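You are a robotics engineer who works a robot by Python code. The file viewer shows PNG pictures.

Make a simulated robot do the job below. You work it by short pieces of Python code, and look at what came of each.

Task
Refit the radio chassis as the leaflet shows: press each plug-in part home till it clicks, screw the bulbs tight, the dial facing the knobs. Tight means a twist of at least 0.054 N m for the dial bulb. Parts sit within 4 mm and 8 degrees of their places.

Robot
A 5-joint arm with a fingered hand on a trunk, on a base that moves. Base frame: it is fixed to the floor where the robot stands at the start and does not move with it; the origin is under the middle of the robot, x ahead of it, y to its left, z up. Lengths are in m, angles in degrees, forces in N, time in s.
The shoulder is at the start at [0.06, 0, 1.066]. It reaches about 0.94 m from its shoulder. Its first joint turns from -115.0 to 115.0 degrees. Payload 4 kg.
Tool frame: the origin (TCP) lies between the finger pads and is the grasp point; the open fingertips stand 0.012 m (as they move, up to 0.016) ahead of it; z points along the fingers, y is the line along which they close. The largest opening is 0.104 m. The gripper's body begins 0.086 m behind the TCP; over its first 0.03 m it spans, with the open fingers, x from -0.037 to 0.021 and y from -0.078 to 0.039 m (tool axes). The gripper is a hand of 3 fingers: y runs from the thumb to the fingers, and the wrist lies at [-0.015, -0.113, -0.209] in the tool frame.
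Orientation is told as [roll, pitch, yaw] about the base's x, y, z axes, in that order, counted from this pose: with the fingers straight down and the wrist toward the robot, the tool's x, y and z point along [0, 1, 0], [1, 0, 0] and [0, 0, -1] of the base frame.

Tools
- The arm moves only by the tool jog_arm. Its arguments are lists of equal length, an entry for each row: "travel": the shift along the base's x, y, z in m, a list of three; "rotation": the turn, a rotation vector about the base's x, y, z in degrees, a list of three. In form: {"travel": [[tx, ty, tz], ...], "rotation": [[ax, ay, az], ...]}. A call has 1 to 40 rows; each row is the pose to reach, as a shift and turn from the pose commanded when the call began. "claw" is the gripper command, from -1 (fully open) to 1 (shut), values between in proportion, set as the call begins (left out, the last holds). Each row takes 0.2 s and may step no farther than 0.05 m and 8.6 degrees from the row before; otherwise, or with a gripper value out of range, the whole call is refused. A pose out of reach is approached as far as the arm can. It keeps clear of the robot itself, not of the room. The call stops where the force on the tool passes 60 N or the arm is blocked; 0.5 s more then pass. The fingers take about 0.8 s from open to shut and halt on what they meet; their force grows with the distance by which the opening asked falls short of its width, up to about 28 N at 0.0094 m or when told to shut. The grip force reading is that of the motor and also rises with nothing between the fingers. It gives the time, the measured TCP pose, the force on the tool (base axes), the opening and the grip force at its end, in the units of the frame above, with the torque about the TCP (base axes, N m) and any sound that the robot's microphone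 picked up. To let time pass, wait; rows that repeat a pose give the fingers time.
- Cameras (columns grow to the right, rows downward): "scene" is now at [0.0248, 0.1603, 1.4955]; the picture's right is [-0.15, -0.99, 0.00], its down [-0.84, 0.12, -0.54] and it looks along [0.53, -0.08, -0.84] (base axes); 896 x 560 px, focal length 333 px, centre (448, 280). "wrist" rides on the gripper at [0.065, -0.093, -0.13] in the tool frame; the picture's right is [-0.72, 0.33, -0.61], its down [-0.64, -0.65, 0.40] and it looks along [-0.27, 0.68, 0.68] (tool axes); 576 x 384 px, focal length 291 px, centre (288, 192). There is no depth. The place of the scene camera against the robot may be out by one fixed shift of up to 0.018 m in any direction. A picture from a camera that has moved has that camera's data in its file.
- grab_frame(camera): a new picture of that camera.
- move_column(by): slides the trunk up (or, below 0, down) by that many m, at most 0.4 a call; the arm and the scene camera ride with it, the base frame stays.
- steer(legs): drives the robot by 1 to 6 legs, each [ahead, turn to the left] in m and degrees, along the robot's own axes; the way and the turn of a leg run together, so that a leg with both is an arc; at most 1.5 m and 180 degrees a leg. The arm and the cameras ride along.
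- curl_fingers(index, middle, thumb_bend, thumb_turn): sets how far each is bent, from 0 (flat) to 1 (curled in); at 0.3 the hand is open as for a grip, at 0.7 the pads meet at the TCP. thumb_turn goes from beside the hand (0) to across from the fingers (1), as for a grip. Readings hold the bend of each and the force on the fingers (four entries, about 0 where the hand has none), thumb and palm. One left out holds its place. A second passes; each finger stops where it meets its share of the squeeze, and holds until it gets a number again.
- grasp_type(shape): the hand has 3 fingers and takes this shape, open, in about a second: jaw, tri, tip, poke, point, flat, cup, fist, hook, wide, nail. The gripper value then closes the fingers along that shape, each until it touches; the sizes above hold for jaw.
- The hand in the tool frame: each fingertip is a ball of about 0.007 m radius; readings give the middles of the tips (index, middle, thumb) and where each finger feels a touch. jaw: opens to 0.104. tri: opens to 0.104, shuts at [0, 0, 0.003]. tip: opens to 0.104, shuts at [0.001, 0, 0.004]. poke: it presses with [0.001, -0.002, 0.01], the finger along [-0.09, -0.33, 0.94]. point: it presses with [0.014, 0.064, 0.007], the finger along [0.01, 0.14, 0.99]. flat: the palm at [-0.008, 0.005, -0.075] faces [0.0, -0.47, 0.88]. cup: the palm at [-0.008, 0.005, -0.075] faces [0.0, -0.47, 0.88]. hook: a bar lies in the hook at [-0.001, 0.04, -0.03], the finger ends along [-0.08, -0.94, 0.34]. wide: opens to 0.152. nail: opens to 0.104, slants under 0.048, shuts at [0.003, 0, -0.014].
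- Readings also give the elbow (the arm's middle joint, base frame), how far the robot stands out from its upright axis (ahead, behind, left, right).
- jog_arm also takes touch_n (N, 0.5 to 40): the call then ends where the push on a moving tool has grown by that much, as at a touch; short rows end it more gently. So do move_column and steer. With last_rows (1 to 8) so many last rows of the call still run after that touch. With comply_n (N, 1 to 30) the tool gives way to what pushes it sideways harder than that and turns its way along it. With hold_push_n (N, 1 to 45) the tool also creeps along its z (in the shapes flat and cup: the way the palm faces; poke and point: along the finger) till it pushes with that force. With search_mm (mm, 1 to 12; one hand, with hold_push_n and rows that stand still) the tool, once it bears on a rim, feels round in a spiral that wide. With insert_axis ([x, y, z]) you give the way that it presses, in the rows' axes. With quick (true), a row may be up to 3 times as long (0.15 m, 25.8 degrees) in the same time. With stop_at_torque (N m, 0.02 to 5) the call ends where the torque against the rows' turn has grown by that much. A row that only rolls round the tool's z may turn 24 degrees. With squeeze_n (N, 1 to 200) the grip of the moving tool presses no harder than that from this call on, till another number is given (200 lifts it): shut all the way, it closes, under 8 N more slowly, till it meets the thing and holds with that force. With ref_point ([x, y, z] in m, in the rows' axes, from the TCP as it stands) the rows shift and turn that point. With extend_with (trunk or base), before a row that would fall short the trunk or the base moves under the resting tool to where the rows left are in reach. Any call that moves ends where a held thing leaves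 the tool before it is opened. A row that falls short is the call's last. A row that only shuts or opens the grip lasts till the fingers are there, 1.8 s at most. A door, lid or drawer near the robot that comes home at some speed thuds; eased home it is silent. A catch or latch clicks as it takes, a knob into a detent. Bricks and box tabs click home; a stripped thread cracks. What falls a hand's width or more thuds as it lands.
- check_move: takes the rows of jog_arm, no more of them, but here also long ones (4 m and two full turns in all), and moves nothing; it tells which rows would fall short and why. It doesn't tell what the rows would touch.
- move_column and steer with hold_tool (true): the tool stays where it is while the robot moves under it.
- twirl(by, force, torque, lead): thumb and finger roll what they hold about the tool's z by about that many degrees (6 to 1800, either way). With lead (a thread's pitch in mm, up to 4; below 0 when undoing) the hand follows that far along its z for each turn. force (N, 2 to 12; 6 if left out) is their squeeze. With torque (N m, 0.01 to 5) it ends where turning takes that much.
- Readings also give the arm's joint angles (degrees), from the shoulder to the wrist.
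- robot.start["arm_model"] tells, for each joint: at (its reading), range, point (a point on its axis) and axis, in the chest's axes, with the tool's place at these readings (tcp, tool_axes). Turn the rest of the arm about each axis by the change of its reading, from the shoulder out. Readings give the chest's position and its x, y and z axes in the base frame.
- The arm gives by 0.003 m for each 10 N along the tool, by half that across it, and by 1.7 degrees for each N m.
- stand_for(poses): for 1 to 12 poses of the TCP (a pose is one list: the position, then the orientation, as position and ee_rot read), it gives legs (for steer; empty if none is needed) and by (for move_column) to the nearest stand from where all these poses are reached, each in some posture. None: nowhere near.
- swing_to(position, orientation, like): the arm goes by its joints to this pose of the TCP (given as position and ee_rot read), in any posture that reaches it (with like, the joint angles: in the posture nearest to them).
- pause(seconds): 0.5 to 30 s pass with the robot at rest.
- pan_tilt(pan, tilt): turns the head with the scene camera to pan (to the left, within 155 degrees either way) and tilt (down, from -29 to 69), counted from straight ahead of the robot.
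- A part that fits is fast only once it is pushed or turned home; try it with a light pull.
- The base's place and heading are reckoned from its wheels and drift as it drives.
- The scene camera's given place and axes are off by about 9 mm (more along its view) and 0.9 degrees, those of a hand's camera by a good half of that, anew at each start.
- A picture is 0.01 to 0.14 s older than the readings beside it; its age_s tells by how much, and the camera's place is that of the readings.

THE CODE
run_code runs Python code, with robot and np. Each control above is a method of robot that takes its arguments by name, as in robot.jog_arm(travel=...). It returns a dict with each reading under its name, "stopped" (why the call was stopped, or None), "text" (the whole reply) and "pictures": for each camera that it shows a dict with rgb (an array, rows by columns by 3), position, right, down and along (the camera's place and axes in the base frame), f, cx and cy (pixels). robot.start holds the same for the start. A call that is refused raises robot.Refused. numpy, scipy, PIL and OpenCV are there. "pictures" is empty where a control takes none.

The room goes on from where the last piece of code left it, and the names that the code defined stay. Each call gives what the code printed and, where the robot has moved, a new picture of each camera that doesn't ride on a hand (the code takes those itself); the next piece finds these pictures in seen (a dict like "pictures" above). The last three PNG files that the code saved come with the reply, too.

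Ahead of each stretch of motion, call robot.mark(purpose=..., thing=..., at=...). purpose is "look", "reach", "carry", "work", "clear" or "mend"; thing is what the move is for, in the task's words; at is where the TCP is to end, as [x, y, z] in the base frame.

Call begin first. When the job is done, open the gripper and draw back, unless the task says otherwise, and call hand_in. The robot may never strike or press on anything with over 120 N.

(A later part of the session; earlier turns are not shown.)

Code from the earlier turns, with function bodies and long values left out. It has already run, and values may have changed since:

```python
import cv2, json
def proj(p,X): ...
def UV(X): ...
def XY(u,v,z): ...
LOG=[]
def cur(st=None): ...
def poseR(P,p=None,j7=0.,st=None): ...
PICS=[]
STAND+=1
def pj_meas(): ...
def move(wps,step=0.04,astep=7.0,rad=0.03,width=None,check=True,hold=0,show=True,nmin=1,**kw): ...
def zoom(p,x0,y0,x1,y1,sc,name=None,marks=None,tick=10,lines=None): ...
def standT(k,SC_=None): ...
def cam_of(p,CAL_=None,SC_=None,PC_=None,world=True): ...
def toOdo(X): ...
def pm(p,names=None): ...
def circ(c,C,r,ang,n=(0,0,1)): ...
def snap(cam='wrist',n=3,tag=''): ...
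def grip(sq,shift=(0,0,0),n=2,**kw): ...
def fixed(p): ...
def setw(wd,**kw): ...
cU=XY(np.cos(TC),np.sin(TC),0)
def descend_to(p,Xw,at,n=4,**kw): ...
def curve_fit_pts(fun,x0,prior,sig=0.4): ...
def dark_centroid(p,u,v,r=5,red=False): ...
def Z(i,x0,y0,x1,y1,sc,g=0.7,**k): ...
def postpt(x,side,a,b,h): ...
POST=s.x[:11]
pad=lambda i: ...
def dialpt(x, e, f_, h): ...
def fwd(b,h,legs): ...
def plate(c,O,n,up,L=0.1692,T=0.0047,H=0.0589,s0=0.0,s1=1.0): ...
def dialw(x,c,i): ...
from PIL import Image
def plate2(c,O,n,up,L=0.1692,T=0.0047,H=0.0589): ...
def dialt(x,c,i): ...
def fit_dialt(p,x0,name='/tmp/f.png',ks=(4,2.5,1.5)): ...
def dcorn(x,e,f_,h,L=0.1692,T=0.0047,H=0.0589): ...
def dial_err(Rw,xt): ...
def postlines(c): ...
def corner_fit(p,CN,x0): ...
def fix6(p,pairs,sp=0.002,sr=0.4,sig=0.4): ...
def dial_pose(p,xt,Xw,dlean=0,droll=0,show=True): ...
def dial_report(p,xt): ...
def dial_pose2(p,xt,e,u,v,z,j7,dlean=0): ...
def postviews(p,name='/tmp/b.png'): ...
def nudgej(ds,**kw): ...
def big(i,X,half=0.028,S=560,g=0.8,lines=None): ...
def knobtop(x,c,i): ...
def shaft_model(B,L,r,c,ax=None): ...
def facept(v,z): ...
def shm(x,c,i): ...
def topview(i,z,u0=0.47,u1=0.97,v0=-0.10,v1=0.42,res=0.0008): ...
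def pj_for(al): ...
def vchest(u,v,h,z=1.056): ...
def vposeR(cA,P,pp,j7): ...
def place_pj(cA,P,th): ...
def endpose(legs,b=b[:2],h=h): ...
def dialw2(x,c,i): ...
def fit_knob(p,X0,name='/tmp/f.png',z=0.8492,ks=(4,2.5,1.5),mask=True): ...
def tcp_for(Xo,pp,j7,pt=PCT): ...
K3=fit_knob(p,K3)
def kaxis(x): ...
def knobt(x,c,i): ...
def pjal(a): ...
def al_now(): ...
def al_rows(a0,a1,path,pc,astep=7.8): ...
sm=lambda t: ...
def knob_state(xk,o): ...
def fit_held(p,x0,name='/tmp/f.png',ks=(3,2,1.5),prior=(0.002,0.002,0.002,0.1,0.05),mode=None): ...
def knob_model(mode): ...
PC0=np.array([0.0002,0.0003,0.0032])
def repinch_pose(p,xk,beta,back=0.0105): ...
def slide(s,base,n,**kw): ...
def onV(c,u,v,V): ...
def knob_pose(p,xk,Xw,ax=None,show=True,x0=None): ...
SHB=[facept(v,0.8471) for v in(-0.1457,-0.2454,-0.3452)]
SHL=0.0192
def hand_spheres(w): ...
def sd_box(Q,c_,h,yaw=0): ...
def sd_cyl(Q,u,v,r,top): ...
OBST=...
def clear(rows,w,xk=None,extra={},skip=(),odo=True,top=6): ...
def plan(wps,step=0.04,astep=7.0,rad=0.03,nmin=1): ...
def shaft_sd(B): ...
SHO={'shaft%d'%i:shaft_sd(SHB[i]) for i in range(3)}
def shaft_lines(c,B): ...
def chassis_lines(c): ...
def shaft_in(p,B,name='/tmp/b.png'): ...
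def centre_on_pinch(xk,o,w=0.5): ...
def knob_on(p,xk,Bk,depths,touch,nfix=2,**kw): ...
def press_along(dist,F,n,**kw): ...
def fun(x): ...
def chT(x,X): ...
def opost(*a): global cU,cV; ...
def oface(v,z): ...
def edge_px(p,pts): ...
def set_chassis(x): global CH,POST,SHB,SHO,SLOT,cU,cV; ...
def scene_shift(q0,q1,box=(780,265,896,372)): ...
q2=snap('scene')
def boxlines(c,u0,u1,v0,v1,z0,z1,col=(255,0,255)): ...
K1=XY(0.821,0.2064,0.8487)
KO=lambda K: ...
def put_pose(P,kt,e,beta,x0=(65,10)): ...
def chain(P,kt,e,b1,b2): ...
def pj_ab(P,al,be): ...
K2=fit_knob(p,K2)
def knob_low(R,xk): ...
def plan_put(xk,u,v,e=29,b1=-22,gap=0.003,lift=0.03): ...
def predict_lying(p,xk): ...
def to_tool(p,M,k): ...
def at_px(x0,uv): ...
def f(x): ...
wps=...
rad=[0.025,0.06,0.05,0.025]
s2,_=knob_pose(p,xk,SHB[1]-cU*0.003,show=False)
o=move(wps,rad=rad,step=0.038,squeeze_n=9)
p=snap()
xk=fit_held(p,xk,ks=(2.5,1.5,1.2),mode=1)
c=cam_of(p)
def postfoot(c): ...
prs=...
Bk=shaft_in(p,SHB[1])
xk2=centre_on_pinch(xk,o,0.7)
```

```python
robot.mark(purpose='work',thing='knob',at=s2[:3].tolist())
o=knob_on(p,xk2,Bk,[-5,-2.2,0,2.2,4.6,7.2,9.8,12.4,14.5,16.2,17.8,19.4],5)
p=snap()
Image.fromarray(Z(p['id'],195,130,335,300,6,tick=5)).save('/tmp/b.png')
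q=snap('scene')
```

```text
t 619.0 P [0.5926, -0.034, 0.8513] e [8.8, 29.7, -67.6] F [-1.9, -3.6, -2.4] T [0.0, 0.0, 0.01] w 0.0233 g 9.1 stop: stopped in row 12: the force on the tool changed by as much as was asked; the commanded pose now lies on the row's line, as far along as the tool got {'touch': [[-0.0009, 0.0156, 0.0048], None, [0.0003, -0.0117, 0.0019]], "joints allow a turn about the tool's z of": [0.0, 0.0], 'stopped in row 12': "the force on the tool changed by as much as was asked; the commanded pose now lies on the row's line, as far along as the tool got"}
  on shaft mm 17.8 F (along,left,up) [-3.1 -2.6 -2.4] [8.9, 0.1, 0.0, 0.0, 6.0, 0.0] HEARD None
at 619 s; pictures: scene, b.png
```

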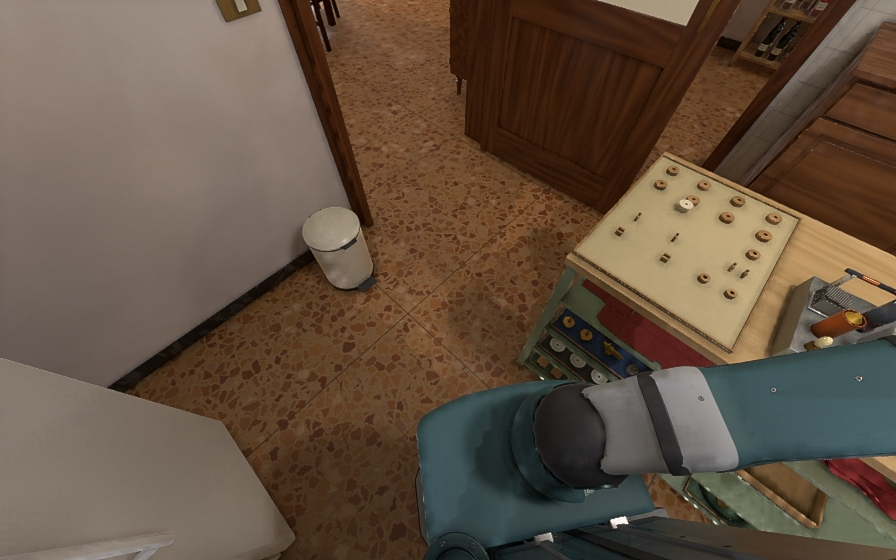

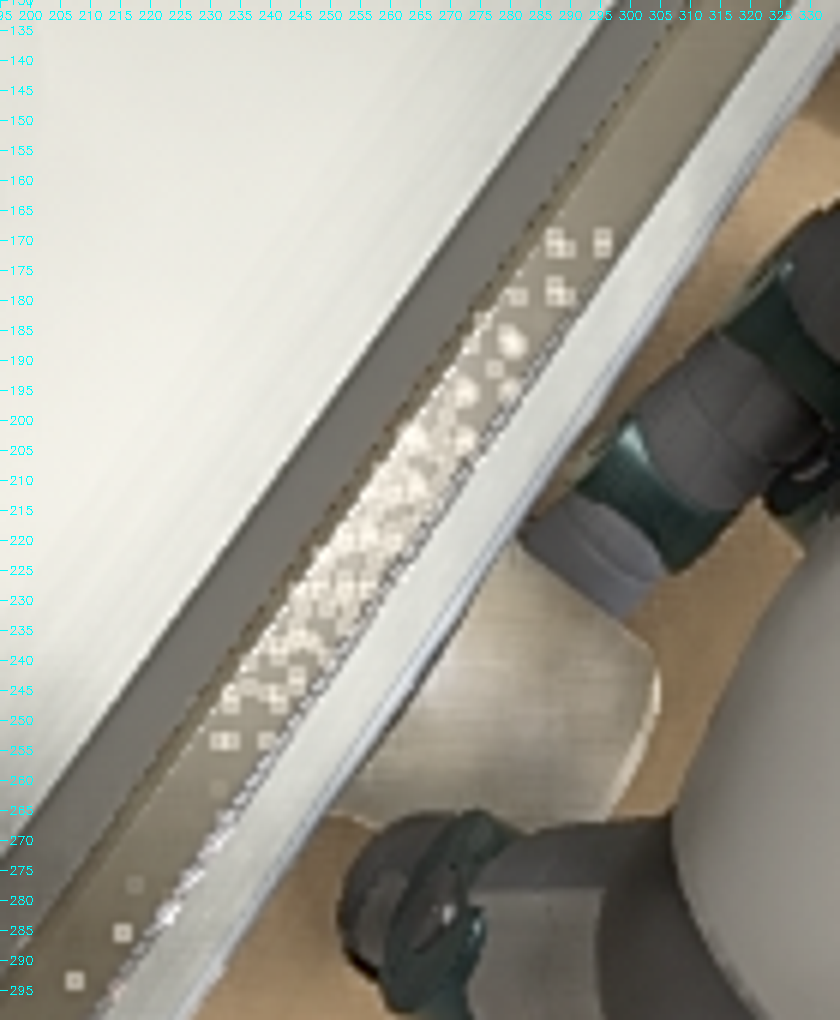

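```python
u=UV(cU); P0=cur()[0].copy()
o=nudgej([(u[0]*d,u[1]*d-v,-z,0,0) for d,v,z in((0.5,0.8,0.7),(2,1.3,1.4),(4,1.3,2),(6,1.3,2.8),(8,1.3,3.5),(10,1.3,4),(10,1.3,4),(10,1.3,4))],squeeze_n=22); print(o['fingertips'],o.get('touch'),UV(np.array(o.get('mean force'))),UV(cur()[0]-P0)*1000)
p=snap()
Image.fromarray(Z(p['id'],195,130,335,300,6,tick=5)).save('/tmp/b.png')
def scene_shift(q0,q1):
    g=lambda q:cv2.cvtColor(q['rgb'],cv2.COLOR_RGB2GRAY).astype(np.float32); out=[]
    for b in((800,262,896,320),(775,300,865,342),(690,240,760,330)):
        W=np.eye(2,3,dtype=np.float32); a=g(q0)[b[1]:b[3],b[0]:b[2]]; b_=g(q1)[b[1]:b[3],b[0]:b[2]]
        try: cv2.findTransformECC(a,b_,W,cv2.MOTION_TRANSLATION); out.append([round(float(v),2) for v in W[:,2]])
        except Exception as e: out.append(None)
    print('  scene px shift: chassis back, chassis front, tray',out)
q1=snap('scene'); scene_shift(q,q1)
```

```text
t 620.7 P [0.5988, -0.0342, 0.8487] e [8.9, 29.6, -67.4] F [-12.8, -7.5, 4.0] T [-0.09, 0.1, -0.08] w 0.023 g 21.8 stop: None {'mean force': [-12.38, -7.21, 4.23], 'touch': [[0.0048, 0.0137, 0.0041], None, [-0.0006, -0.0143, 0.0034]], "joints allow a turn about the tool's z of": [0.0, 0.0]}
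  F bench [-14.6  -2.5   4. ] [22.6, 0.0, 0.0, 0.0, 22.4, 0.1] HEARD None
[[0.0037, 0.0174, 0.0034], [-0.008, -0.002, -0.0588], [-0.0008, -0.0191, 0.0033]] [[0.0048, 0.0137, 0.0041], None, [-0.0006, -0.0143, 0.0034]] [-14.1252  -2.3932   4.23  ] [ 6.4423 -2.1307 -2.614 ]
  scene px shift: chassis back, chassis front, tray [[-0.18, -2.02], [0.32, -2.04], [-0.2, -0.11]]
at 621 s; pictures: scene, b.png
```

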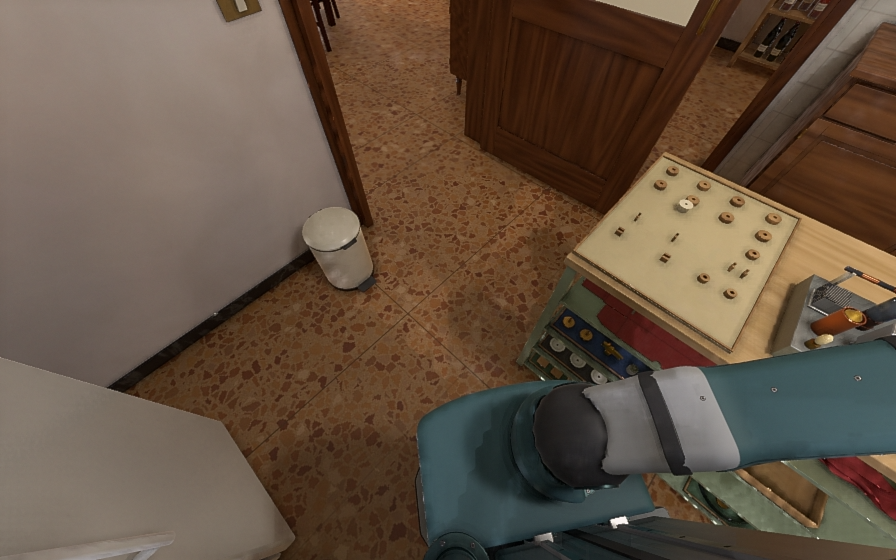

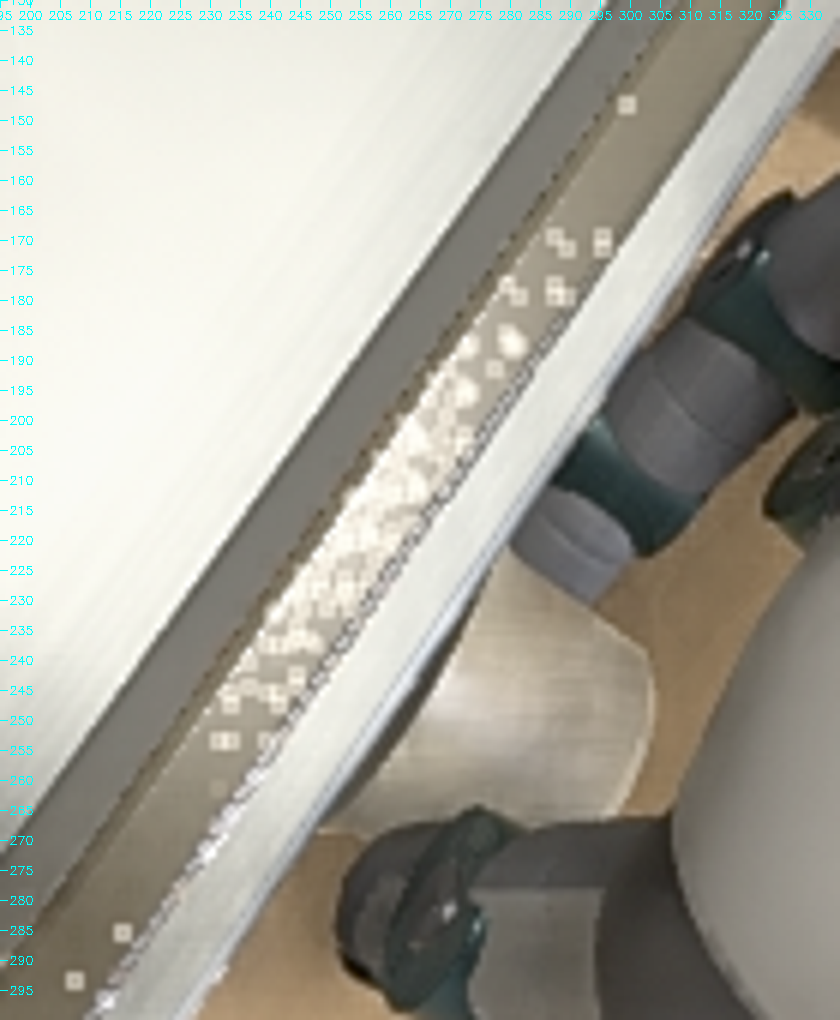

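```python
for j in(36,55,66,76,84,93,102,111,138,148,159):
    for l in LOG[j-2:j+2]: print(j,l['time_s'],'z',l['position'][2],'Fz',l['force'][2],'w',l['width'],l.get('heard'),(l.get('stopped') or '')[:30])
    print()
ims=[]
for i,K in((84,K2),(97,K1),(96,K1),(101,K3)):
    c=cam_of(PICS[i]); u=proj(c,K); u=dark_centroid(PICS[i],u[0],u[1],8,False) if False else u; u=np.round(u)
    ims.append(Z(i,u[0]-16,u[1]-16,u[0]+16,u[1]+16,16,g=0.6,tick=4))
Image.fromarray(np.vstack([np.hstack(ims[:2]),np.hstack(ims[2:])])).save('/tmp/a.png')
```

```text
36 63.8 z 0.8352 Fz -1.2 w 0.0027 None 
36 66.5 z 0.928 Fz -0.7 w 0.0026 None 
36 69.0 z 0.9149 Fz -1.0 w 0.0026 snap stopped in row 10: the force o
36 70.3 z 0.9156 Fz 0.2 w 0.0229 None 

55 95.6 z 0.8938 Fz 0.1 w 0.0182 None 
55 96.9 z 0.8934 Fz -0.4 w 0.0 None 
55 100.0 z 0.8835 Fz 4.9 w 0.0 snap stopped in row 13: the force o
55 101.7 z 1.0015 Fz -0.4 w 0.0404 None 

66 120.4 z 0.9093 Fz -0.3 w 0.0256 None 
66 123.8 z 0.9459 Fz -0.3 w 0.0256 None 
66 126.7 z 0.9279 Fz -1.3 w 0.0256 snap stopped in row 11: the force o
66 127.5 z 0.9283 Fz -4.7 w 0.0251 None 

76 141.3 z 0.9432 Fz 0.5 w 0.0184 None stopped in row 7: the force on
76 143.2 z 0.9417 Fz 2.5 w 0.0184 None stopped in row 7: the force on
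76 147.2 z 0.9336 Fz 0.7 w 0.0159 snap stopped in row 3: it sank and 
76 148.6 z 0.9318 Fz -1.0 w 0.0416 None 

84 161.5 z 0.9585 Fz -0.7 w 0.0345 None 
84 164.0 z 0.9443 Fz 0.5 w 0.035 None stopped in row 10: the force o
84 166.3 z 0.9381 Fz 11.8 w 0.0336 snap 
84 166.8 z 0.9386 Fz 1.7 w 0.033 None 

93 179.0 z 0.9601 Fz -0.5 w 0.0242 None 
93 181.7 z 0.949 Fz 0.9 w 0.0239 None stopped in row 11: the force o
93 183.7 z 0.9407 Fz 14.4 w 0.0254 snap 
93 184.4 z 0.9431 Fz 1.5 w 0.0251 None 

102 196.9 z 0.9473 Fz 0.0 w 0.0191 None 
102 199.1 z 0.9324 Fz 1.2 w 0.018 None stopped in row 9: the force on
102 201.1 z 0.9261 Fz 12.5 w 0.019 snap 
102 201.6 z 0.9266 Fz 2.0 w 0.0187 None 

111 214.1 z 0.9475 Fz -1.4 w 0.0191 None 
111 216.4 z 0.9325 Fz 0.6 w 0.0192 None stopped in row 9: the force on
111 219.0 z 0.9264 Fz 3.5 w 0.0199 snap stopped in row 9: the force on
111 220.1 z 0.9264 Fz 0.4 w 0.0431 None 

138 274.3 z 1.0374 Fz -1.0 w 0.0226 None 
138 275.8 z 0.9634 Fz -1.6 w 0.0222 None 
138 278.5 z 0.9434 Fz 0.5 w 0.0222 snap stopped in row 11: the force o
138 279.6 z 0.9426 Fz 0.5 w 0.0371 None 

148 292.7 z 1.0355 Fz -0.1 w 0.0223 None 
148 294.2 z 0.9612 Fz -0.2 w 0.0215 None 
148 296.8 z 0.9456 Fz 2.1 w 0.0219 snap stopped in row 11: the force o
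148 298.1 z 0.9453 Fz 0.9 w 0.0372 None 

159 314.2 z 0.9528 Fz 0.2 w 0.0193 None 
159 316.4 z 0.941 Fz 0.5 w 0.0188 None stopped in row 9: the force on
159 318.9 z 0.9337 Fz 3.5 w 0.0204 snap stopped in row 9: the force on
159 320.0 z 0.9337 Fz 0.0 w 0.0407 None
at 621 s; pictures: a.png
```

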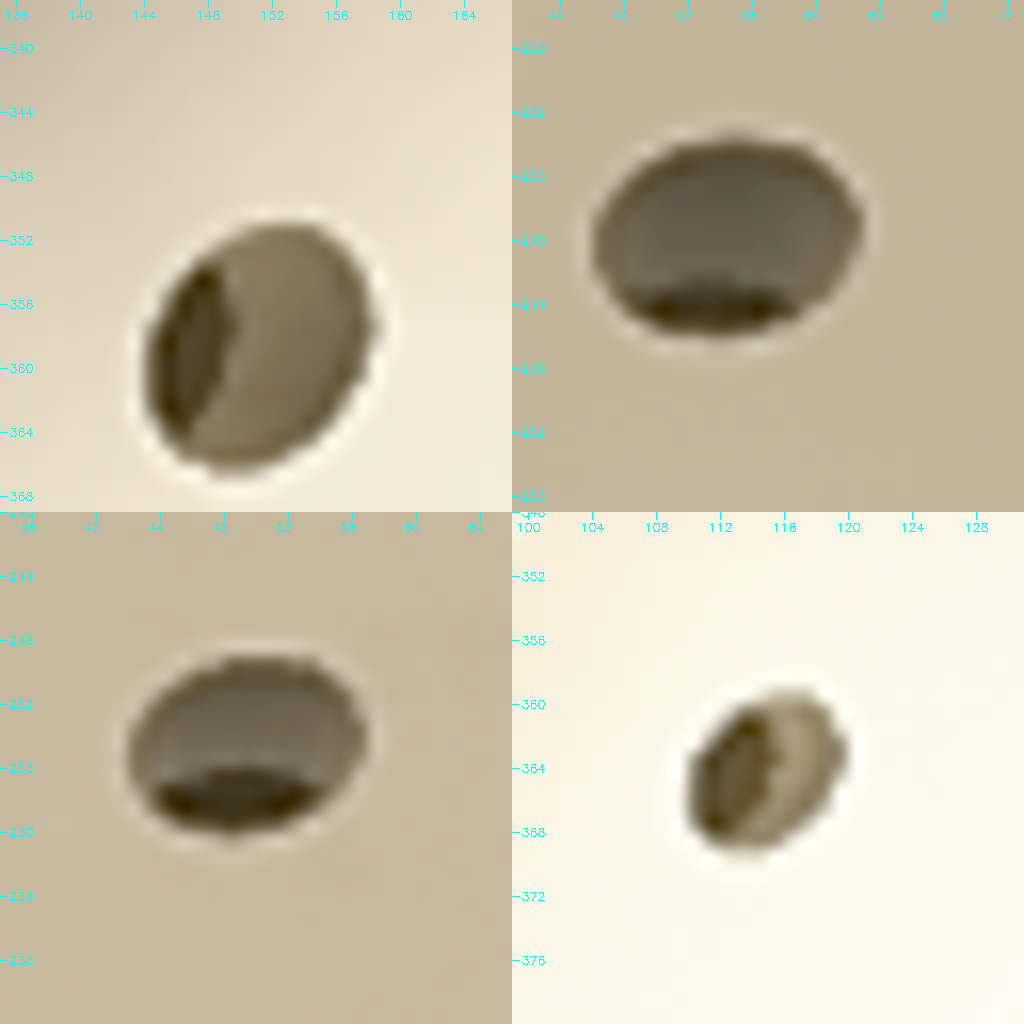

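```python
for i,K,rimp,bot in((84,K2,[(144.0,359.5),(149.5,366.6),(158.3,357),(152.5,350.8),(146,354),(155.5,363.5)],[(149.0,355),(149.6,357.5),(149.0,361),(147.6,363.5)]),
                    (97,K1,[(46.0,240),(53,246.1),(63.1,239.5),(55,233.4),(48.5,235.7),(60,244)],[(49.5,243.1),(53,242.4),(57,243)]),
                    (96,K1,[(42.0,255),(48.5,260.4),(57.0,254),(50,249),(44,251.2),(54.5,258.5)],[(45,256.6),(48.5,255.8),(52.5,256.3)]),
                    (101,K3,[(110.0,365),(113.5,369.4),(119.9,363.3),(116.3,359.1)],[(115.2,361.7),(115.6,363.5),(115,366),(113.7,368)])):
    c=cam_of(PICS[i])
    def fun(x):
        C=np.r_[x[0],x[1],0.8487]; return [(circ(c,C,x[2],np.arange(-3,364,1.))[0],rimp),(circ(c,C-[0,0,x[3]],x[2],np.arange(90,270,1.))[0],bot)]
    curve_fit_pts(fun,[K[0],K[1],0.0033,0.016],[0.005,0.005,0.001,0.01],sig=0.3)
```

```text
fit [0.6381 0.4285 0.0033 0.0152] sd [0.0001 0.0001 0.0001 0.0005] res px [-0.2  0.   0.   0.1  0.2 -0.1 -0.2 -0.1  0.1  0.3]
  fit [0.6954 0.4831 0.0034 0.0161] sd [0.0001 0.0001 0.0001 0.0005] res px [ 0.  -0.   0.2 -0.1 -0.  -0.1  0.1 -0.  -0.1]
  fit [0.696  0.4832 0.0034 0.0155] sd [0.0001 0.0001 0.0001 0.0007] res px [-0.  -0.   0.  -0.1  0.1  0.   0.1 -0.1  0. ]
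  fit [0.5073 0.2286 0.0033 0.0157] sd [0.0001 0.0001 0.0001 0.0012] res px [-0.  -0.1 -0.1  0.2 -0.2 -0.1  0.1  0.3]
at 621 s; pictures: none, as the robot has not moved
```

```python
robot.mark(purpose='clear',thing='knob',at=(cur()[0]+[0,0,0.05]).tolist())
o=nudgej([(-u[0]*d,-u[1]*d-v,z,0,0) for d,v,z in((1.8,0.4,0.6),(3.6,0.8,1.3),(4.8,1.1,1.8))],squeeze_n=9)
if abs(o['force'][2])>3.5 or abs(UV(np.array(o['force']))[1])>3.5: print('loaded still')
else:
    o=setw(0.042)
p=snap()
Image.fromarray(Z(p['id'],195,130,345,320,5.5,tick=5)).save('/tmp/b.png')
zoom(p,0,0,576,384,2,'/tmp/a.png',tick=20)
q2=snap('scene'); scene_shift(q,q2)
```

```text
Traceback (most recent call last):
  File "code295", line 2, in <module>
    o=nudgej([(-u[0]*d,-u[1]*d-v,z,0,0) for d,v,z in((1.8,0.4,0.6),(3.6,0.8,1.3),(4.8,1.1,1.8))],squeeze_n=9)
  File "code222", line 7, in nudgej
    o=upd(robot.jog_arm(**torows(rows,P_,R0_),**kw)); print('  F bench',UV(np.array(o['force'])).round(1),o['finger forces'],'HEARD',o.get('heard')); return o
          ~~~~~~~~~~~~~^^^^^^^^^^^^^^^^^^^^^^^^^^^^
Refused: -1.8318124155793682 is not a number from -1.5 to 1.5
at 621 s; pictures: none, as the robot has not moved
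```

```python
ua=UV(cU); print(ua)
o=nudgej([(-ua[0]*d,-ua[1]*d-v,z,0,0) for d,v,z in((1.8,0.4,0.6),(3.6,0.8,1.3),(4.8,1.1,1.8))],squeeze_n=9)
if abs(o['force'][2])>3.5 or abs(UV(np.array(o['force']))[1])>3.5: print('loaded still')
else:
    o=setw(0.042)
p=snap()
Image.fromarray(Z(p['id'],195,130,345,320,5.5,tick=5)).save('/tmp/b.png')
zoom(p,0,0,576,384,2,'/tmp/a.png',tick=20)
q2=snap('scene'); scene_shift(q,q2)
```

```text
[0.9994 0.0332 0.    ]
t 621.8 P [0.5982, -0.0334, 0.849] e [8.9, 29.5, -67.1] F [-3.5, -1.4, 0.0] T [-0.02, -0.01, 0.03] w 0.0223 g 9.3 stop: None {'touch': [[0.0013, 0.0146, 0.0029], None, [0.002, -0.0142, 0.0027]], "joints allow a turn about the tool's z of": [0.0, 0.0]}
  F bench [-3.8 -0.1  0. ] [9.0, 0.0, 0.0, 0.0, 9.0, 0.0] HEARD None
t 624.0 P [0.5982, -0.0338, 0.8489] e [8.8, 29.5, -67.2] F [0.3, 0.2, 0.4] T [-0.01, 0.04, 0.0] w 0.0413 g 0.1 stop: None {'mean force': [-0.73, -0.08, 0.07], "joints allow a turn about the tool's z of": [0.0, 0.0]}
  scene px shift: chassis back, chassis front, tray [[0.54, -1.7], [0.63, -1.79], [0.05, 0.04]]
at 624 s; pictures: scene, b.png, a.png
```

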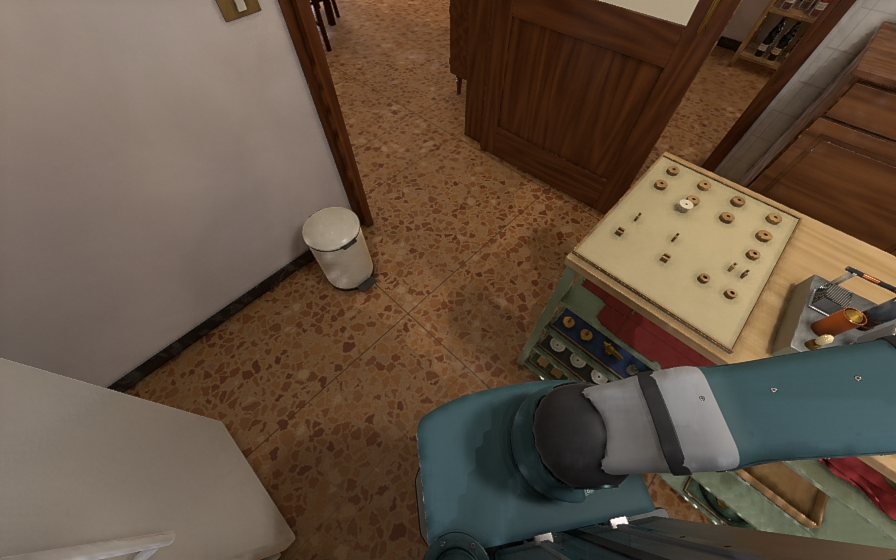

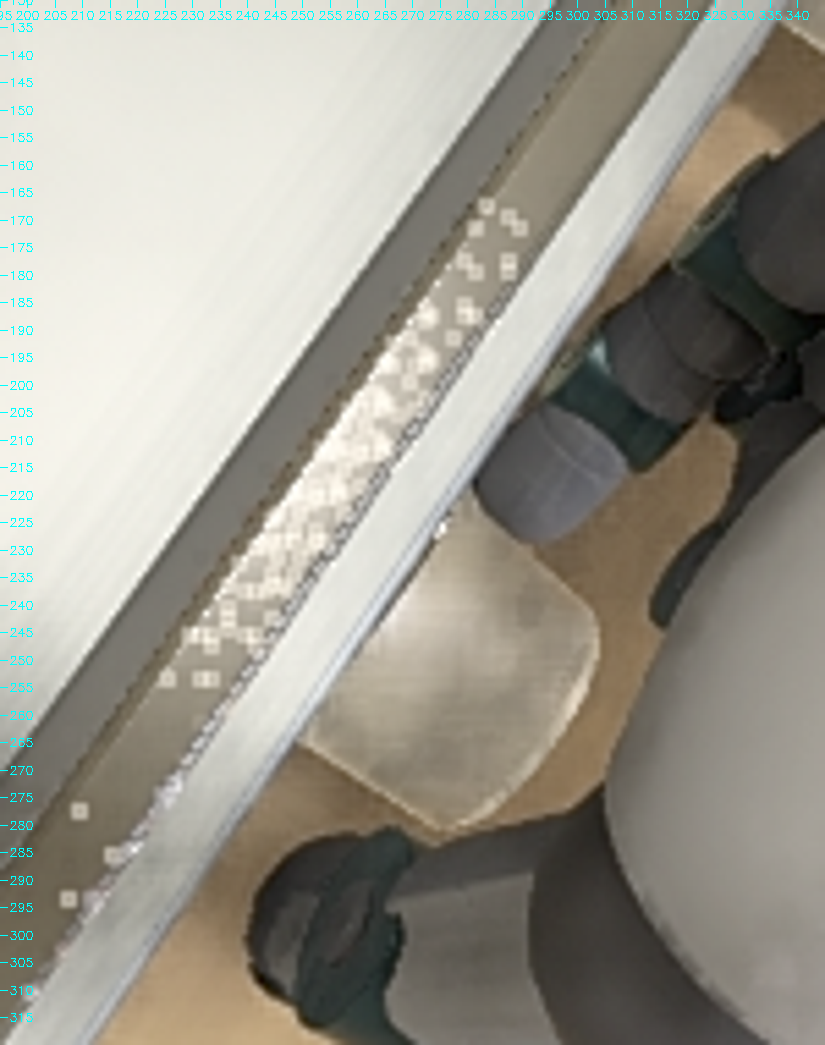

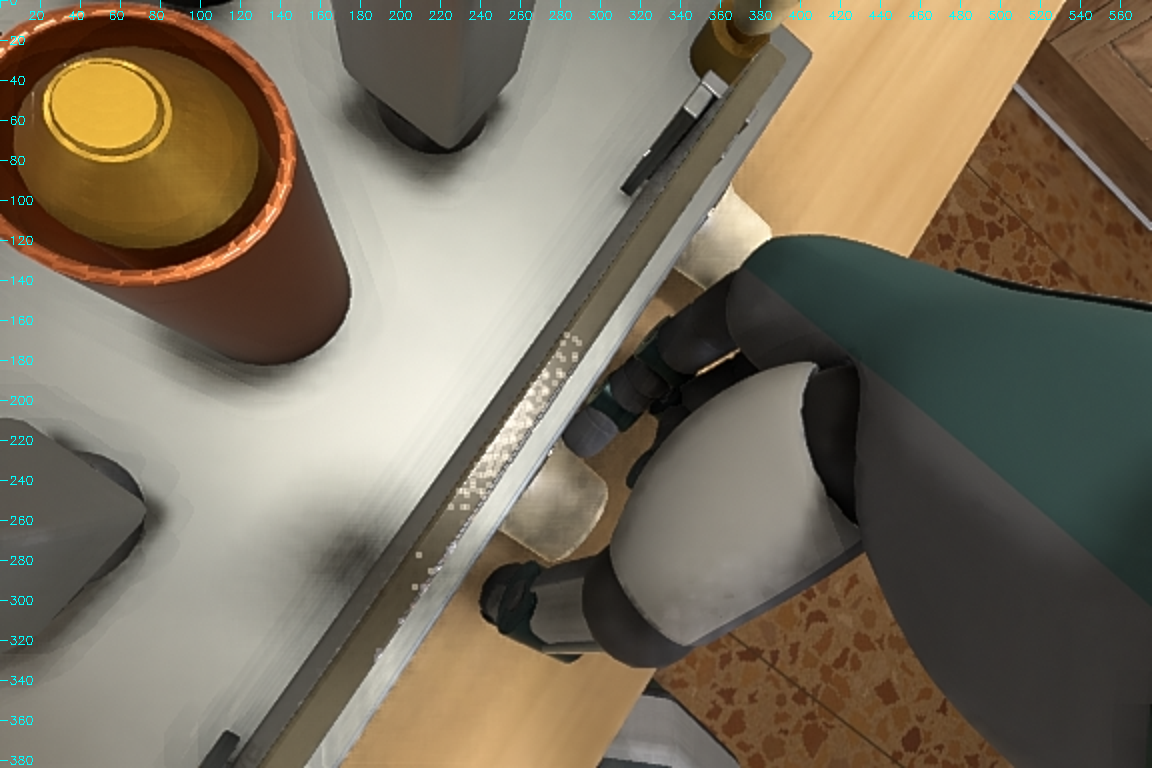

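```python
set_chassis(CH+[0.0045,0.0005,0])
MO={'knobR':lambda Q:sd_box(Q,UV(SHB[2]-cU*0.014),[0.011,0.016,0.016],2),'knobM':lambda Q:sd_box(Q,UV(SHB[1]-cU*0.014),[0.011,0.016,0.016],2)}
DEP=0.008
G=toOdo(K1-[0,0,DEP]); xa=pj_ab(G,63,0); T=tcp_for(G,*xa,PC0); print(xa); clear([(T,poseR(T,*xa))],0.028,None,top=5)
P_,R_=cur(); p0,j0=pj_meas(); Rz,t=standT(STAND)
wps=[(P_-Rz.T@cU*0.034+[0,0,0.004],p0,j0),(toOdo(XY(0.505,-0.19,0.935)),66,50),(toOdo(XY(0.62,0.01,0.97)),42,62),(T+[0,0,0.075],xa[0]+4,xa[1]-3),(T+[0,0,0.027],*xa)]
rad=[0.014,0.06,0.08,0.035]
rows=plan(wps,rad=rad,step=0.045); print(len(rows)); clear(rows[1:],0.028,None,{**SHO,**MO,'K1':KO(K1)},top=8)
```

```text
[21.2595 72.9358]
  clearance [('tray', np.float64(5.8), 'thumb', 0), ('ringK1', np.float64(6.6), 'index', 0), ('rodR', np.float64(7.5), 'body', 0), ('bench', np.float64(12.1), 'thumb', 0), ('dialhR', np.float64(29.8), 'wrist', 0)]
17
  clearance [('K1', np.float64(14.0), 'thumb', 15), ('knobM', np.float64(15.6), 'index', 0), ('row', np.float64(16.9), 'index', 5), ('L1', np.float64(20.9), 'index', 4), ('shaft1', np.float64(23.3), 'index', 0), ('bench', np.float64(23.4), 'index', 0), ('dial', np.float64(23.4), 'index', 3), ('ringK1', np.float64(24.0), 'index', 15)]
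at 624 s; pictures: none, as the robot has not moved
```

```python
robot.mark(purpose='reach',thing='knob',at=T.tolist())
o=move(wps,rad=rad,step=0.045)
p=snap(); K1=fit_knob(p,K1); Pw,Rw=fixed(p); print(p['st']['fingertips'],'knob in tool',Rw.T@(K1-[0,0,DEP]-Pw),'tilt',np.degrees(np.arcsin(Rw[2])))
q=snap('scene'); cs=cam_of(q)
zoom(q,760,260,896,430,6,'/tmp/c.png',tick=10,lines=chassis_lines(cs)+sum([shaft_lines(cs,B) for B in SHB[:1]],[]),marks=pm(q,['cFL','cBL']))
```

```text
t 627.8 P [0.7012, 0.4893, 0.8686] e [62.8, 0.3, -29.6] F [-1.0, 0.5, -0.6] T [-0.01, -0.02, 0.03] w 0.0413 g 0.0 stop: None {"joints allow a turn about the tool's z of": [0.0, 0.0]}
   err mm [ 0.2 -0.1 -0.4] rot [-0.03  0.36 -0.29]
  efit n 22 rms px 0.14 x [0.6952 0.4836 0.849 ] sd mm [0.87 0.26 0.84]
  knob [0.8208 0.2081 0.849 ]
[[0.0002, 0.0288, 0.0048], [-0.0086, -0.0031, -0.0474], [0.0001, -0.0293, 0.0023]] knob in tool [-0.0205 -0.0014  0.0148] tilt [ 62.8522  -0.2392 -27.1465]
at 628 s; pictures: scene, f.png, c.png
```

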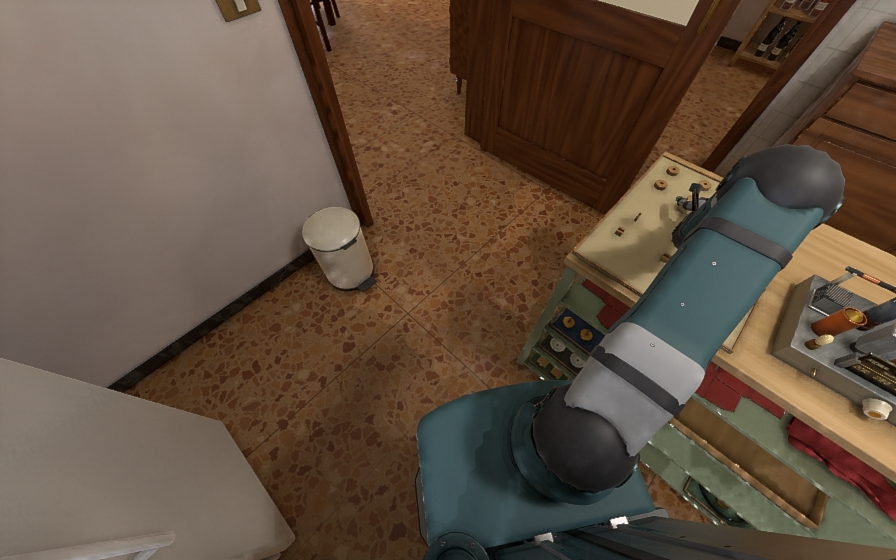

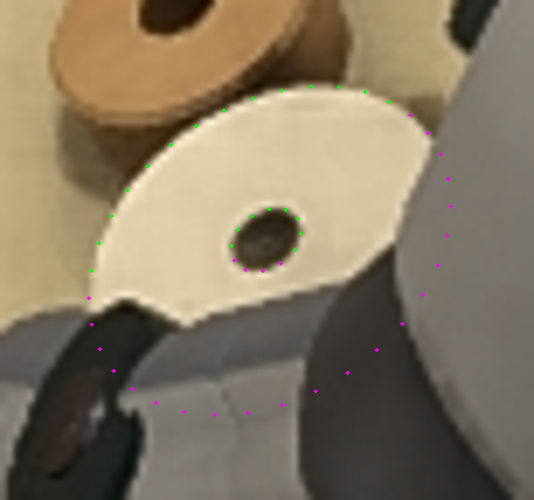

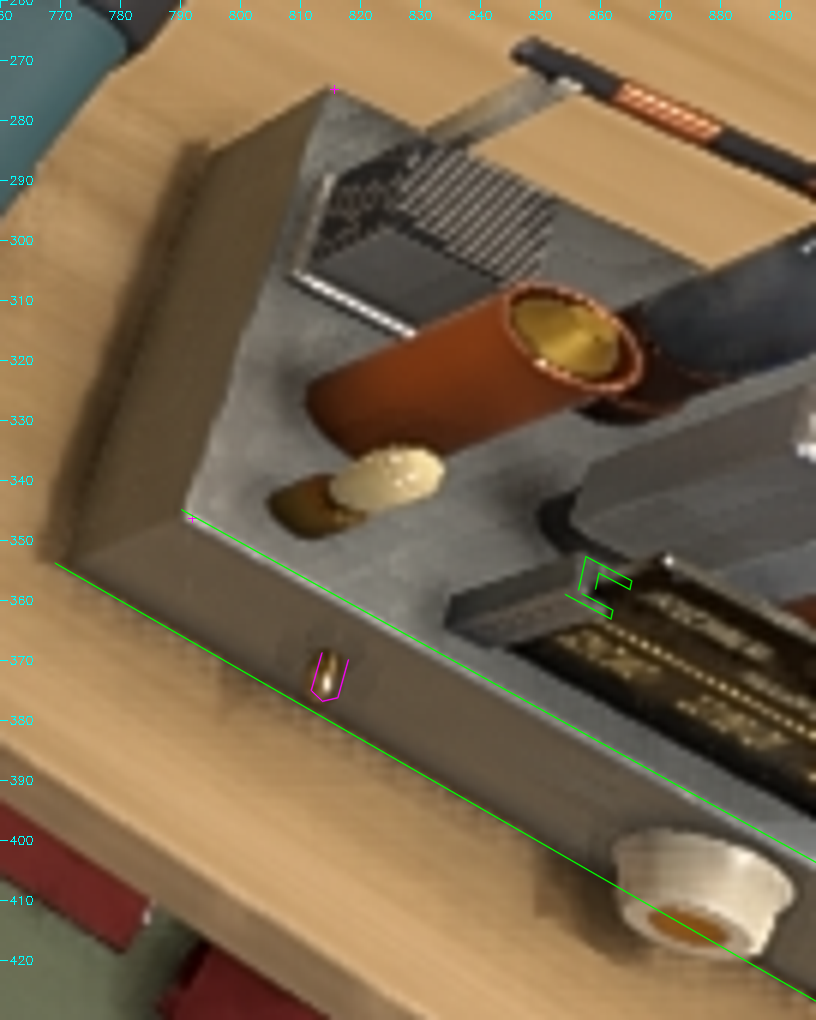

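```python
import inspect
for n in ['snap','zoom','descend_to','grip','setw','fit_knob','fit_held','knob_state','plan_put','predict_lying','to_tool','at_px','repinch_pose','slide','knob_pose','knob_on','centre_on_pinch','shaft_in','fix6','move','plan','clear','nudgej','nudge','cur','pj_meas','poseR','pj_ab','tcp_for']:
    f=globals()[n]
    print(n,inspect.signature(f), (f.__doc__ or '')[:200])
print(K1,UV(K1),DEP,PC0)
print(cur())
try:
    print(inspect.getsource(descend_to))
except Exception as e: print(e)
from PIL import Image
Image.fromarray(p['rgb']).resize((1152,768)).save('/tmp/a.png')
```

```text
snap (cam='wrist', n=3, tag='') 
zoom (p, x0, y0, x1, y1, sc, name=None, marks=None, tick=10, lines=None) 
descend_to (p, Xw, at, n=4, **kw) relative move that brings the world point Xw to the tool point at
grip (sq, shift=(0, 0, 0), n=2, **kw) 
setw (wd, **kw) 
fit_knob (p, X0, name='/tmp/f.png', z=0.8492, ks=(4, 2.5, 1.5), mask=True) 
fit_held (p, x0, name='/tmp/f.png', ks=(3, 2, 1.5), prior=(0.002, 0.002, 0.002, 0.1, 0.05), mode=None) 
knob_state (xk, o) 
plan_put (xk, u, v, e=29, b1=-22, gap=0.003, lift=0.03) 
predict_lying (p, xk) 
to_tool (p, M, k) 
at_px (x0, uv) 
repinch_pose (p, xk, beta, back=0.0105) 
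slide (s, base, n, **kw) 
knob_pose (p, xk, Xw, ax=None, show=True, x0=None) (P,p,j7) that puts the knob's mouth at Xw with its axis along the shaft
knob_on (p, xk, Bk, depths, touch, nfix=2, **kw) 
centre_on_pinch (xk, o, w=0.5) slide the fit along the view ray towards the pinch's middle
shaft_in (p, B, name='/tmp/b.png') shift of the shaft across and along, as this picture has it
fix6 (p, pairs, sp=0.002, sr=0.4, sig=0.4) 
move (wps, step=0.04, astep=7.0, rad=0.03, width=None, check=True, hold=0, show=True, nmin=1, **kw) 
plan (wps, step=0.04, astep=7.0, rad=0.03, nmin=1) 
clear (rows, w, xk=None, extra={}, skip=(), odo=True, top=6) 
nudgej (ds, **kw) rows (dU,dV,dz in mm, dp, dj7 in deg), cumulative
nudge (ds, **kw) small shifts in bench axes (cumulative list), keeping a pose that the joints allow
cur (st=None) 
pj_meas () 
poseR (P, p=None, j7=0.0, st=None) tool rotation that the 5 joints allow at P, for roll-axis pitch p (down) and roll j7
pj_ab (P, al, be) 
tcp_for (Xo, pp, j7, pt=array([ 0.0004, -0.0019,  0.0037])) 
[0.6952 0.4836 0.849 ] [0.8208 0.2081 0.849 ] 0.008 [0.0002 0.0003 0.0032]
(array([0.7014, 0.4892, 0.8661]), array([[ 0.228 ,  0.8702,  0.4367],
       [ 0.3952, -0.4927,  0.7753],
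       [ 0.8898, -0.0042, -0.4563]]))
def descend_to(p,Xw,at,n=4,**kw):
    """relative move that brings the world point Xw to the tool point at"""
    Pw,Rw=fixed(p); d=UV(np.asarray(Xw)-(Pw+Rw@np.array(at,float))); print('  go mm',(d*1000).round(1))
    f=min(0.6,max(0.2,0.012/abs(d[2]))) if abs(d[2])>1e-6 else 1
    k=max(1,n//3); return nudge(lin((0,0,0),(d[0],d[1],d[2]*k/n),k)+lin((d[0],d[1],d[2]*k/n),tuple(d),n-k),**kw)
at 628 s; pictures: a.png
```

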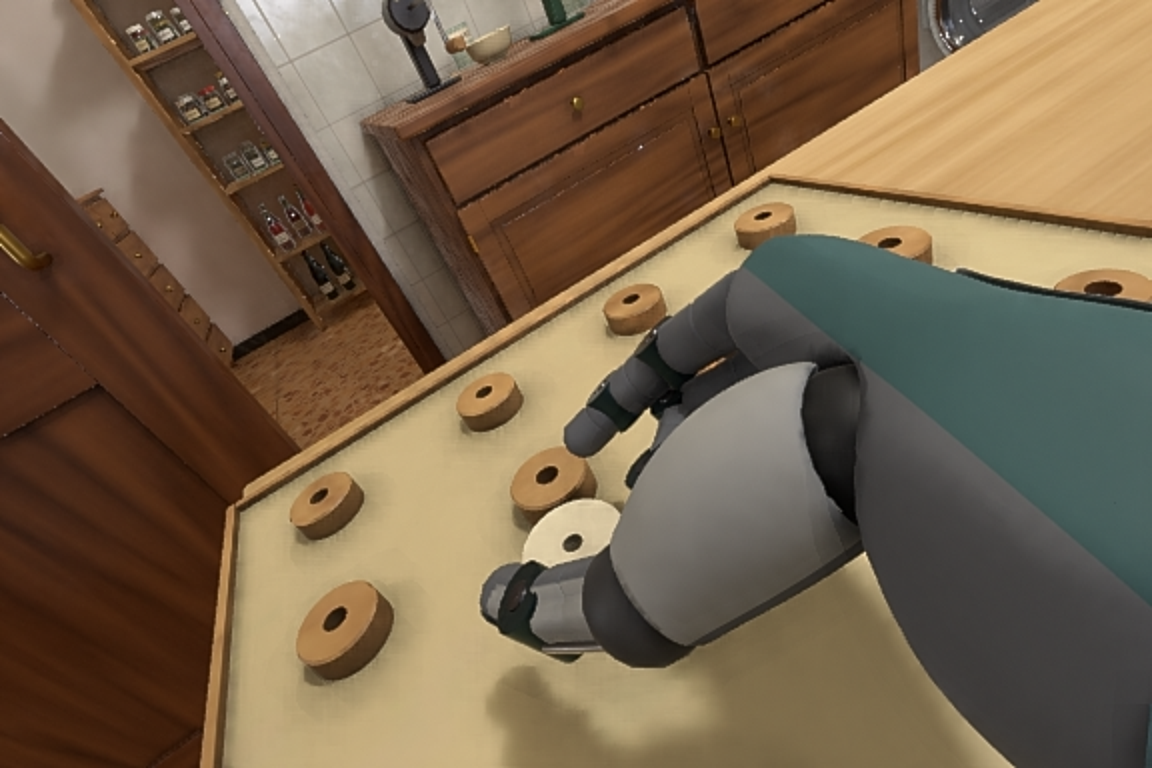

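```python
robot.mark(purpose='reach',thing='knob',at=[float(v) for v in (K1-[0,0,DEP])])
o=descend_to(p,K1-[0,0,DEP],PC0+[0,-0.0006,0],n=5,touch_n=3)
p=snap(); K1=fit_knob(p,K1); Pw,Rw=fixed(p)
d=K1-[0,0,DEP]-(Pw+Rw@PC0); print('K1',UV(K1),'offset tool',(Rw.T@d*1000).round(1),'bench',(UV(d)*1000).round(1)); print(o['fingertips'],o['finger forces'])
```

```text
  go mm [ -0.1   1.5 -23.7]
t 629.2 P [0.7008, 0.4885, 0.8455] e [62.9, 0.4, -29.4] F [0.3, 0.7, -0.9] T [0.01, 0.0, -0.02] w 0.0413 g 0.0 stop: None {"joints allow a turn about the tool's z of": [0.0, 0.0]}
  efit n 43 rms px 0.15 x [0.6951 0.4836 0.8505] sd mm [0.36 0.14 0.34]
  knob [0.8208 0.2081 0.8505]
K1 [0.8208 0.2081 0.8505] offset tool [ 0.4 -0.6  1.6] bench [ 0.8  1.5 -0.4]
[[0.0002, 0.0288, 0.0048], [-0.0086, -0.0031, -0.0474], [0.0001, -0.0293, 0.0023]] [0.1, 0.0, 0.0, 0.1, 0.0, 0.1]
at 629 s; pictures: scene, f.png
```

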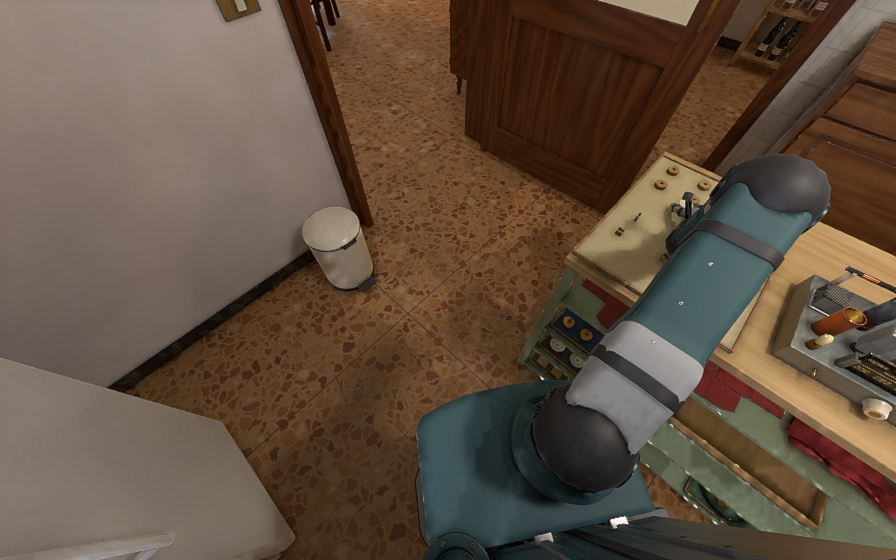

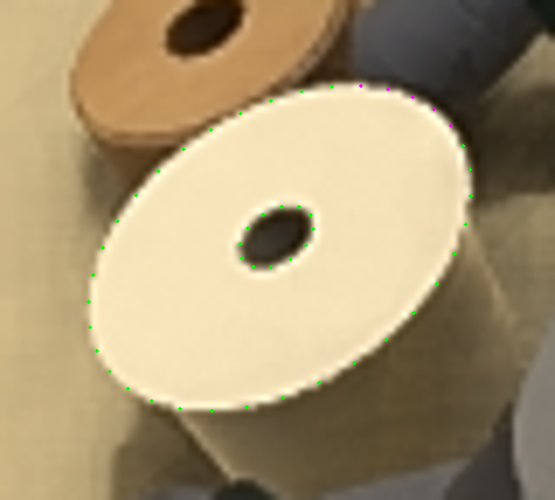

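```python
Rz,t=standT(STAND)
ah=Rw[:,2].copy(); ah[2]=0; ah/=np.linalg.norm(ah)
corr=ah*(d@ah)*0.9; print(corr*1000)
o=grip(8,shift=Rz.T@corr,n=6)
if min(o['finger forces'][0],o['finger forces'][4])<2: o=grip(8,n=1)
p=snap(); Pw,Rw=fixed(p); kt=Rw[2]
x0=np.r_[PC0+DEP*kt,np.arctan2(kt[0],-kt[2]),np.arcsin(kt[1])]
xk=fit_held(p,x0,mode=2); knob_state(xk,o)
```

```text
[0.6908 1.2636 0.    ]
t 630.9 P [0.7009, 0.489, 0.8439] e [62.9, 0.4, -29.4] F [-0.2, -0.2, -0.2] T [0.03, 0.02, 0.02] w 0.026 g 7.5 stop: None {'mean force': [0.21, -0.17, 0.12], 'touch': [[0.0013, 0.0148, 0.0039], None, [0.0003, -0.0147, 0.0015]], "joints allow a turn about the tool's z of": [0.0, 0.0]}
   fingers [7.2, 0.0, 0.0, 0.0, 7.0, 0.0] [[0.0003, 0.0197, 0.0037], [-0.0087, -0.0028, -0.054], [0.0002, -0.0206, 0.0031]] {'touch': [[0.0013, 0.0148, 0.0039], None, [0.0003, -0.0147, 0.0015]]}
  efit n 48 rms px 0.20 x [ 0.0074 -0.0003 -0.001   1.0925 -0.    ] sd mm [0.21 0.32 0.45 6.05 8.68]
  mouth mm [ 7.4 -0.3 -1. ] theta,phi [62.6 -0. ]
  pinch [ 0.2 -0.5  3.4] behind mouth 8.3 off axis [ 0.3 -0.2  0.6] knob tilt from up 0.5 alpha 62.9 F [-0.2 -0.2 -0.2] [7.2, 0.0, 0.0, 0.0, 7.0, 0.0]
at 631 s; pictures: scene, f.png
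```

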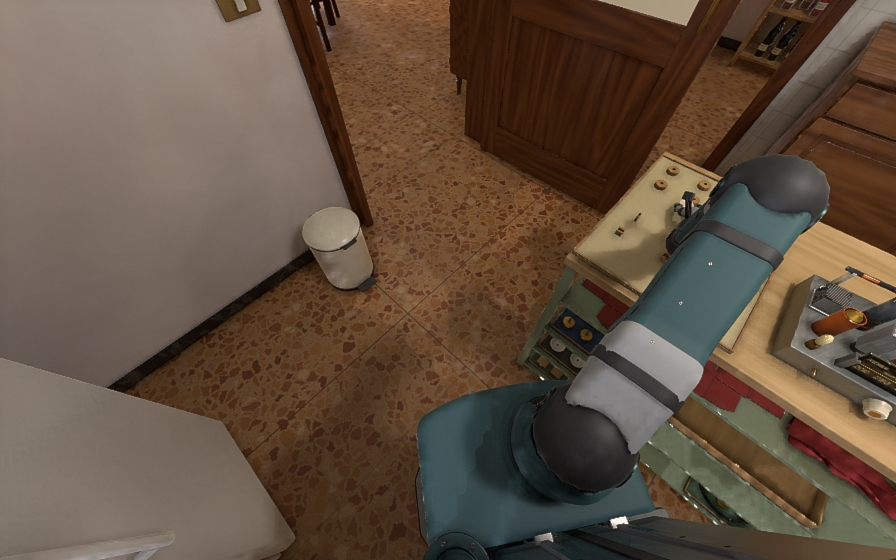

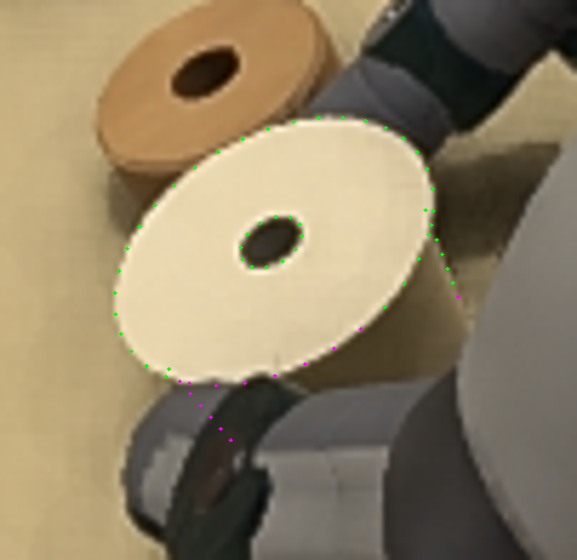

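```python
print(list(OBST.keys()),list(KO.keys()) if isinstance(KO,dict) else KO)
for (uu,vv) in [(0.752,0.118),(0.78,0.14),(0.77,0.13),(0.785,0.16)]:
    print(uu,vv)
    wps,zf=plan_put(xk,uu,vv,e=29,b1=-22)
    P_,R_=cur()
    try:
        rows=plan(wps,step=0.02,astep=7.5,rad=[0.012,0.012])
        print(len(rows)); clear(rows,0.03,xk)
    except Exception as e: print('err',e)
```

```text
['chassis', 'dial', 'posts', 'L1', 'L2', 'row', 'bench', 'tray', 'rimF', 'rimR', 'ringK1', 'rodR', 'rodL', 'dialhR', 'b1', 'b2', 'fuseh', 'plugh', 'can1', 'y2'] <function <lambda> at 0x7fe9e1359620>
0.752 0.118
  floor by readings 0.8277564406131845
  put [74.6 14.5] (array([74.6, 14.5]), array([34., 32.]), np.float64(112.1), np.float64(58.4)) (array([57.7, 56.8, 59.4, 48.3, 14.5]), np.float64(0.0))
13
  clearance [('tray', np.float64(4.4), 'index', 12), ('ringK1', np.float64(7.0), 'index', 0), ('bench', np.float64(10.7), 'index', 12), ('rodR', np.float64(18.2), 'body', 0), ('dialhR', np.float64(42.4), 'wrist', 0), ('can1', np.float64(43.7), 'index', 12)]
0.78 0.14
  floor by readings 0.8277564406131845
  put [74.6 14.5] (array([74.6, 14.5]), array([34., 32.]), np.float64(112.1), np.float64(60.4)) (array([55.7, 63.5, 46.7, 54.4, 14.5]), np.float64(0.0))
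13
  clearance [('tray', np.float64(4.4), 'index', 12), ('ringK1', np.float64(6.9), 'index', 0), ('bench', np.float64(10.7), 'index', 12), ('rodR', np.float64(18.0), 'body', 0), ('can1', np.float64(24.9), 'index', 12), ('dialhR', np.float64(42.2), 'wrist', 0)]
0.77 0.13
  floor by readings 0.8277564406131845
  put [74.6 14.5] (array([74.6, 14.5]), array([34., 32.]), np.float64(112.1), np.float64(59.5)) (array([56.5, 60.9, 51.7, 52. , 14.5]), np.float64(0.0))
13
  clearance [('tray', np.float64(4.4), 'index', 12), ('ringK1', np.float64(7.0), 'index', 0), ('bench', np.float64(10.7), 'index', 12), ('rodR', np.float64(18.1), 'body', 0), ('can1', np.float64(29.5), 'index', 12), ('dialhR', np.float64(42.2), 'wrist', 0)]
0.785 0.16
  floor by readings 0.8277564406131845
  put [74.6 14.5] (array([74.6, 14.5]), array([34. , 32.1]), np.float64(112.1), np.float64(62.1)) (array([54. , 64.9, 44. , 55.7, 14.5]), np.float64(0.0))
13
  clearance [('tray', np.float64(4.4), 'index', 12), ('ringK1', np.float64(6.9), 'index', 0), ('bench', np.float64(10.7), 'index', 12), ('rodR', np.float64(18.0), 'body', 0), ('can1', np.float64(34.3), 'index', 12), ('dialhR', np.float64(42.1), 'wrist', 0)]
at 631 s; pictures: none, as the robot has not moved
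```

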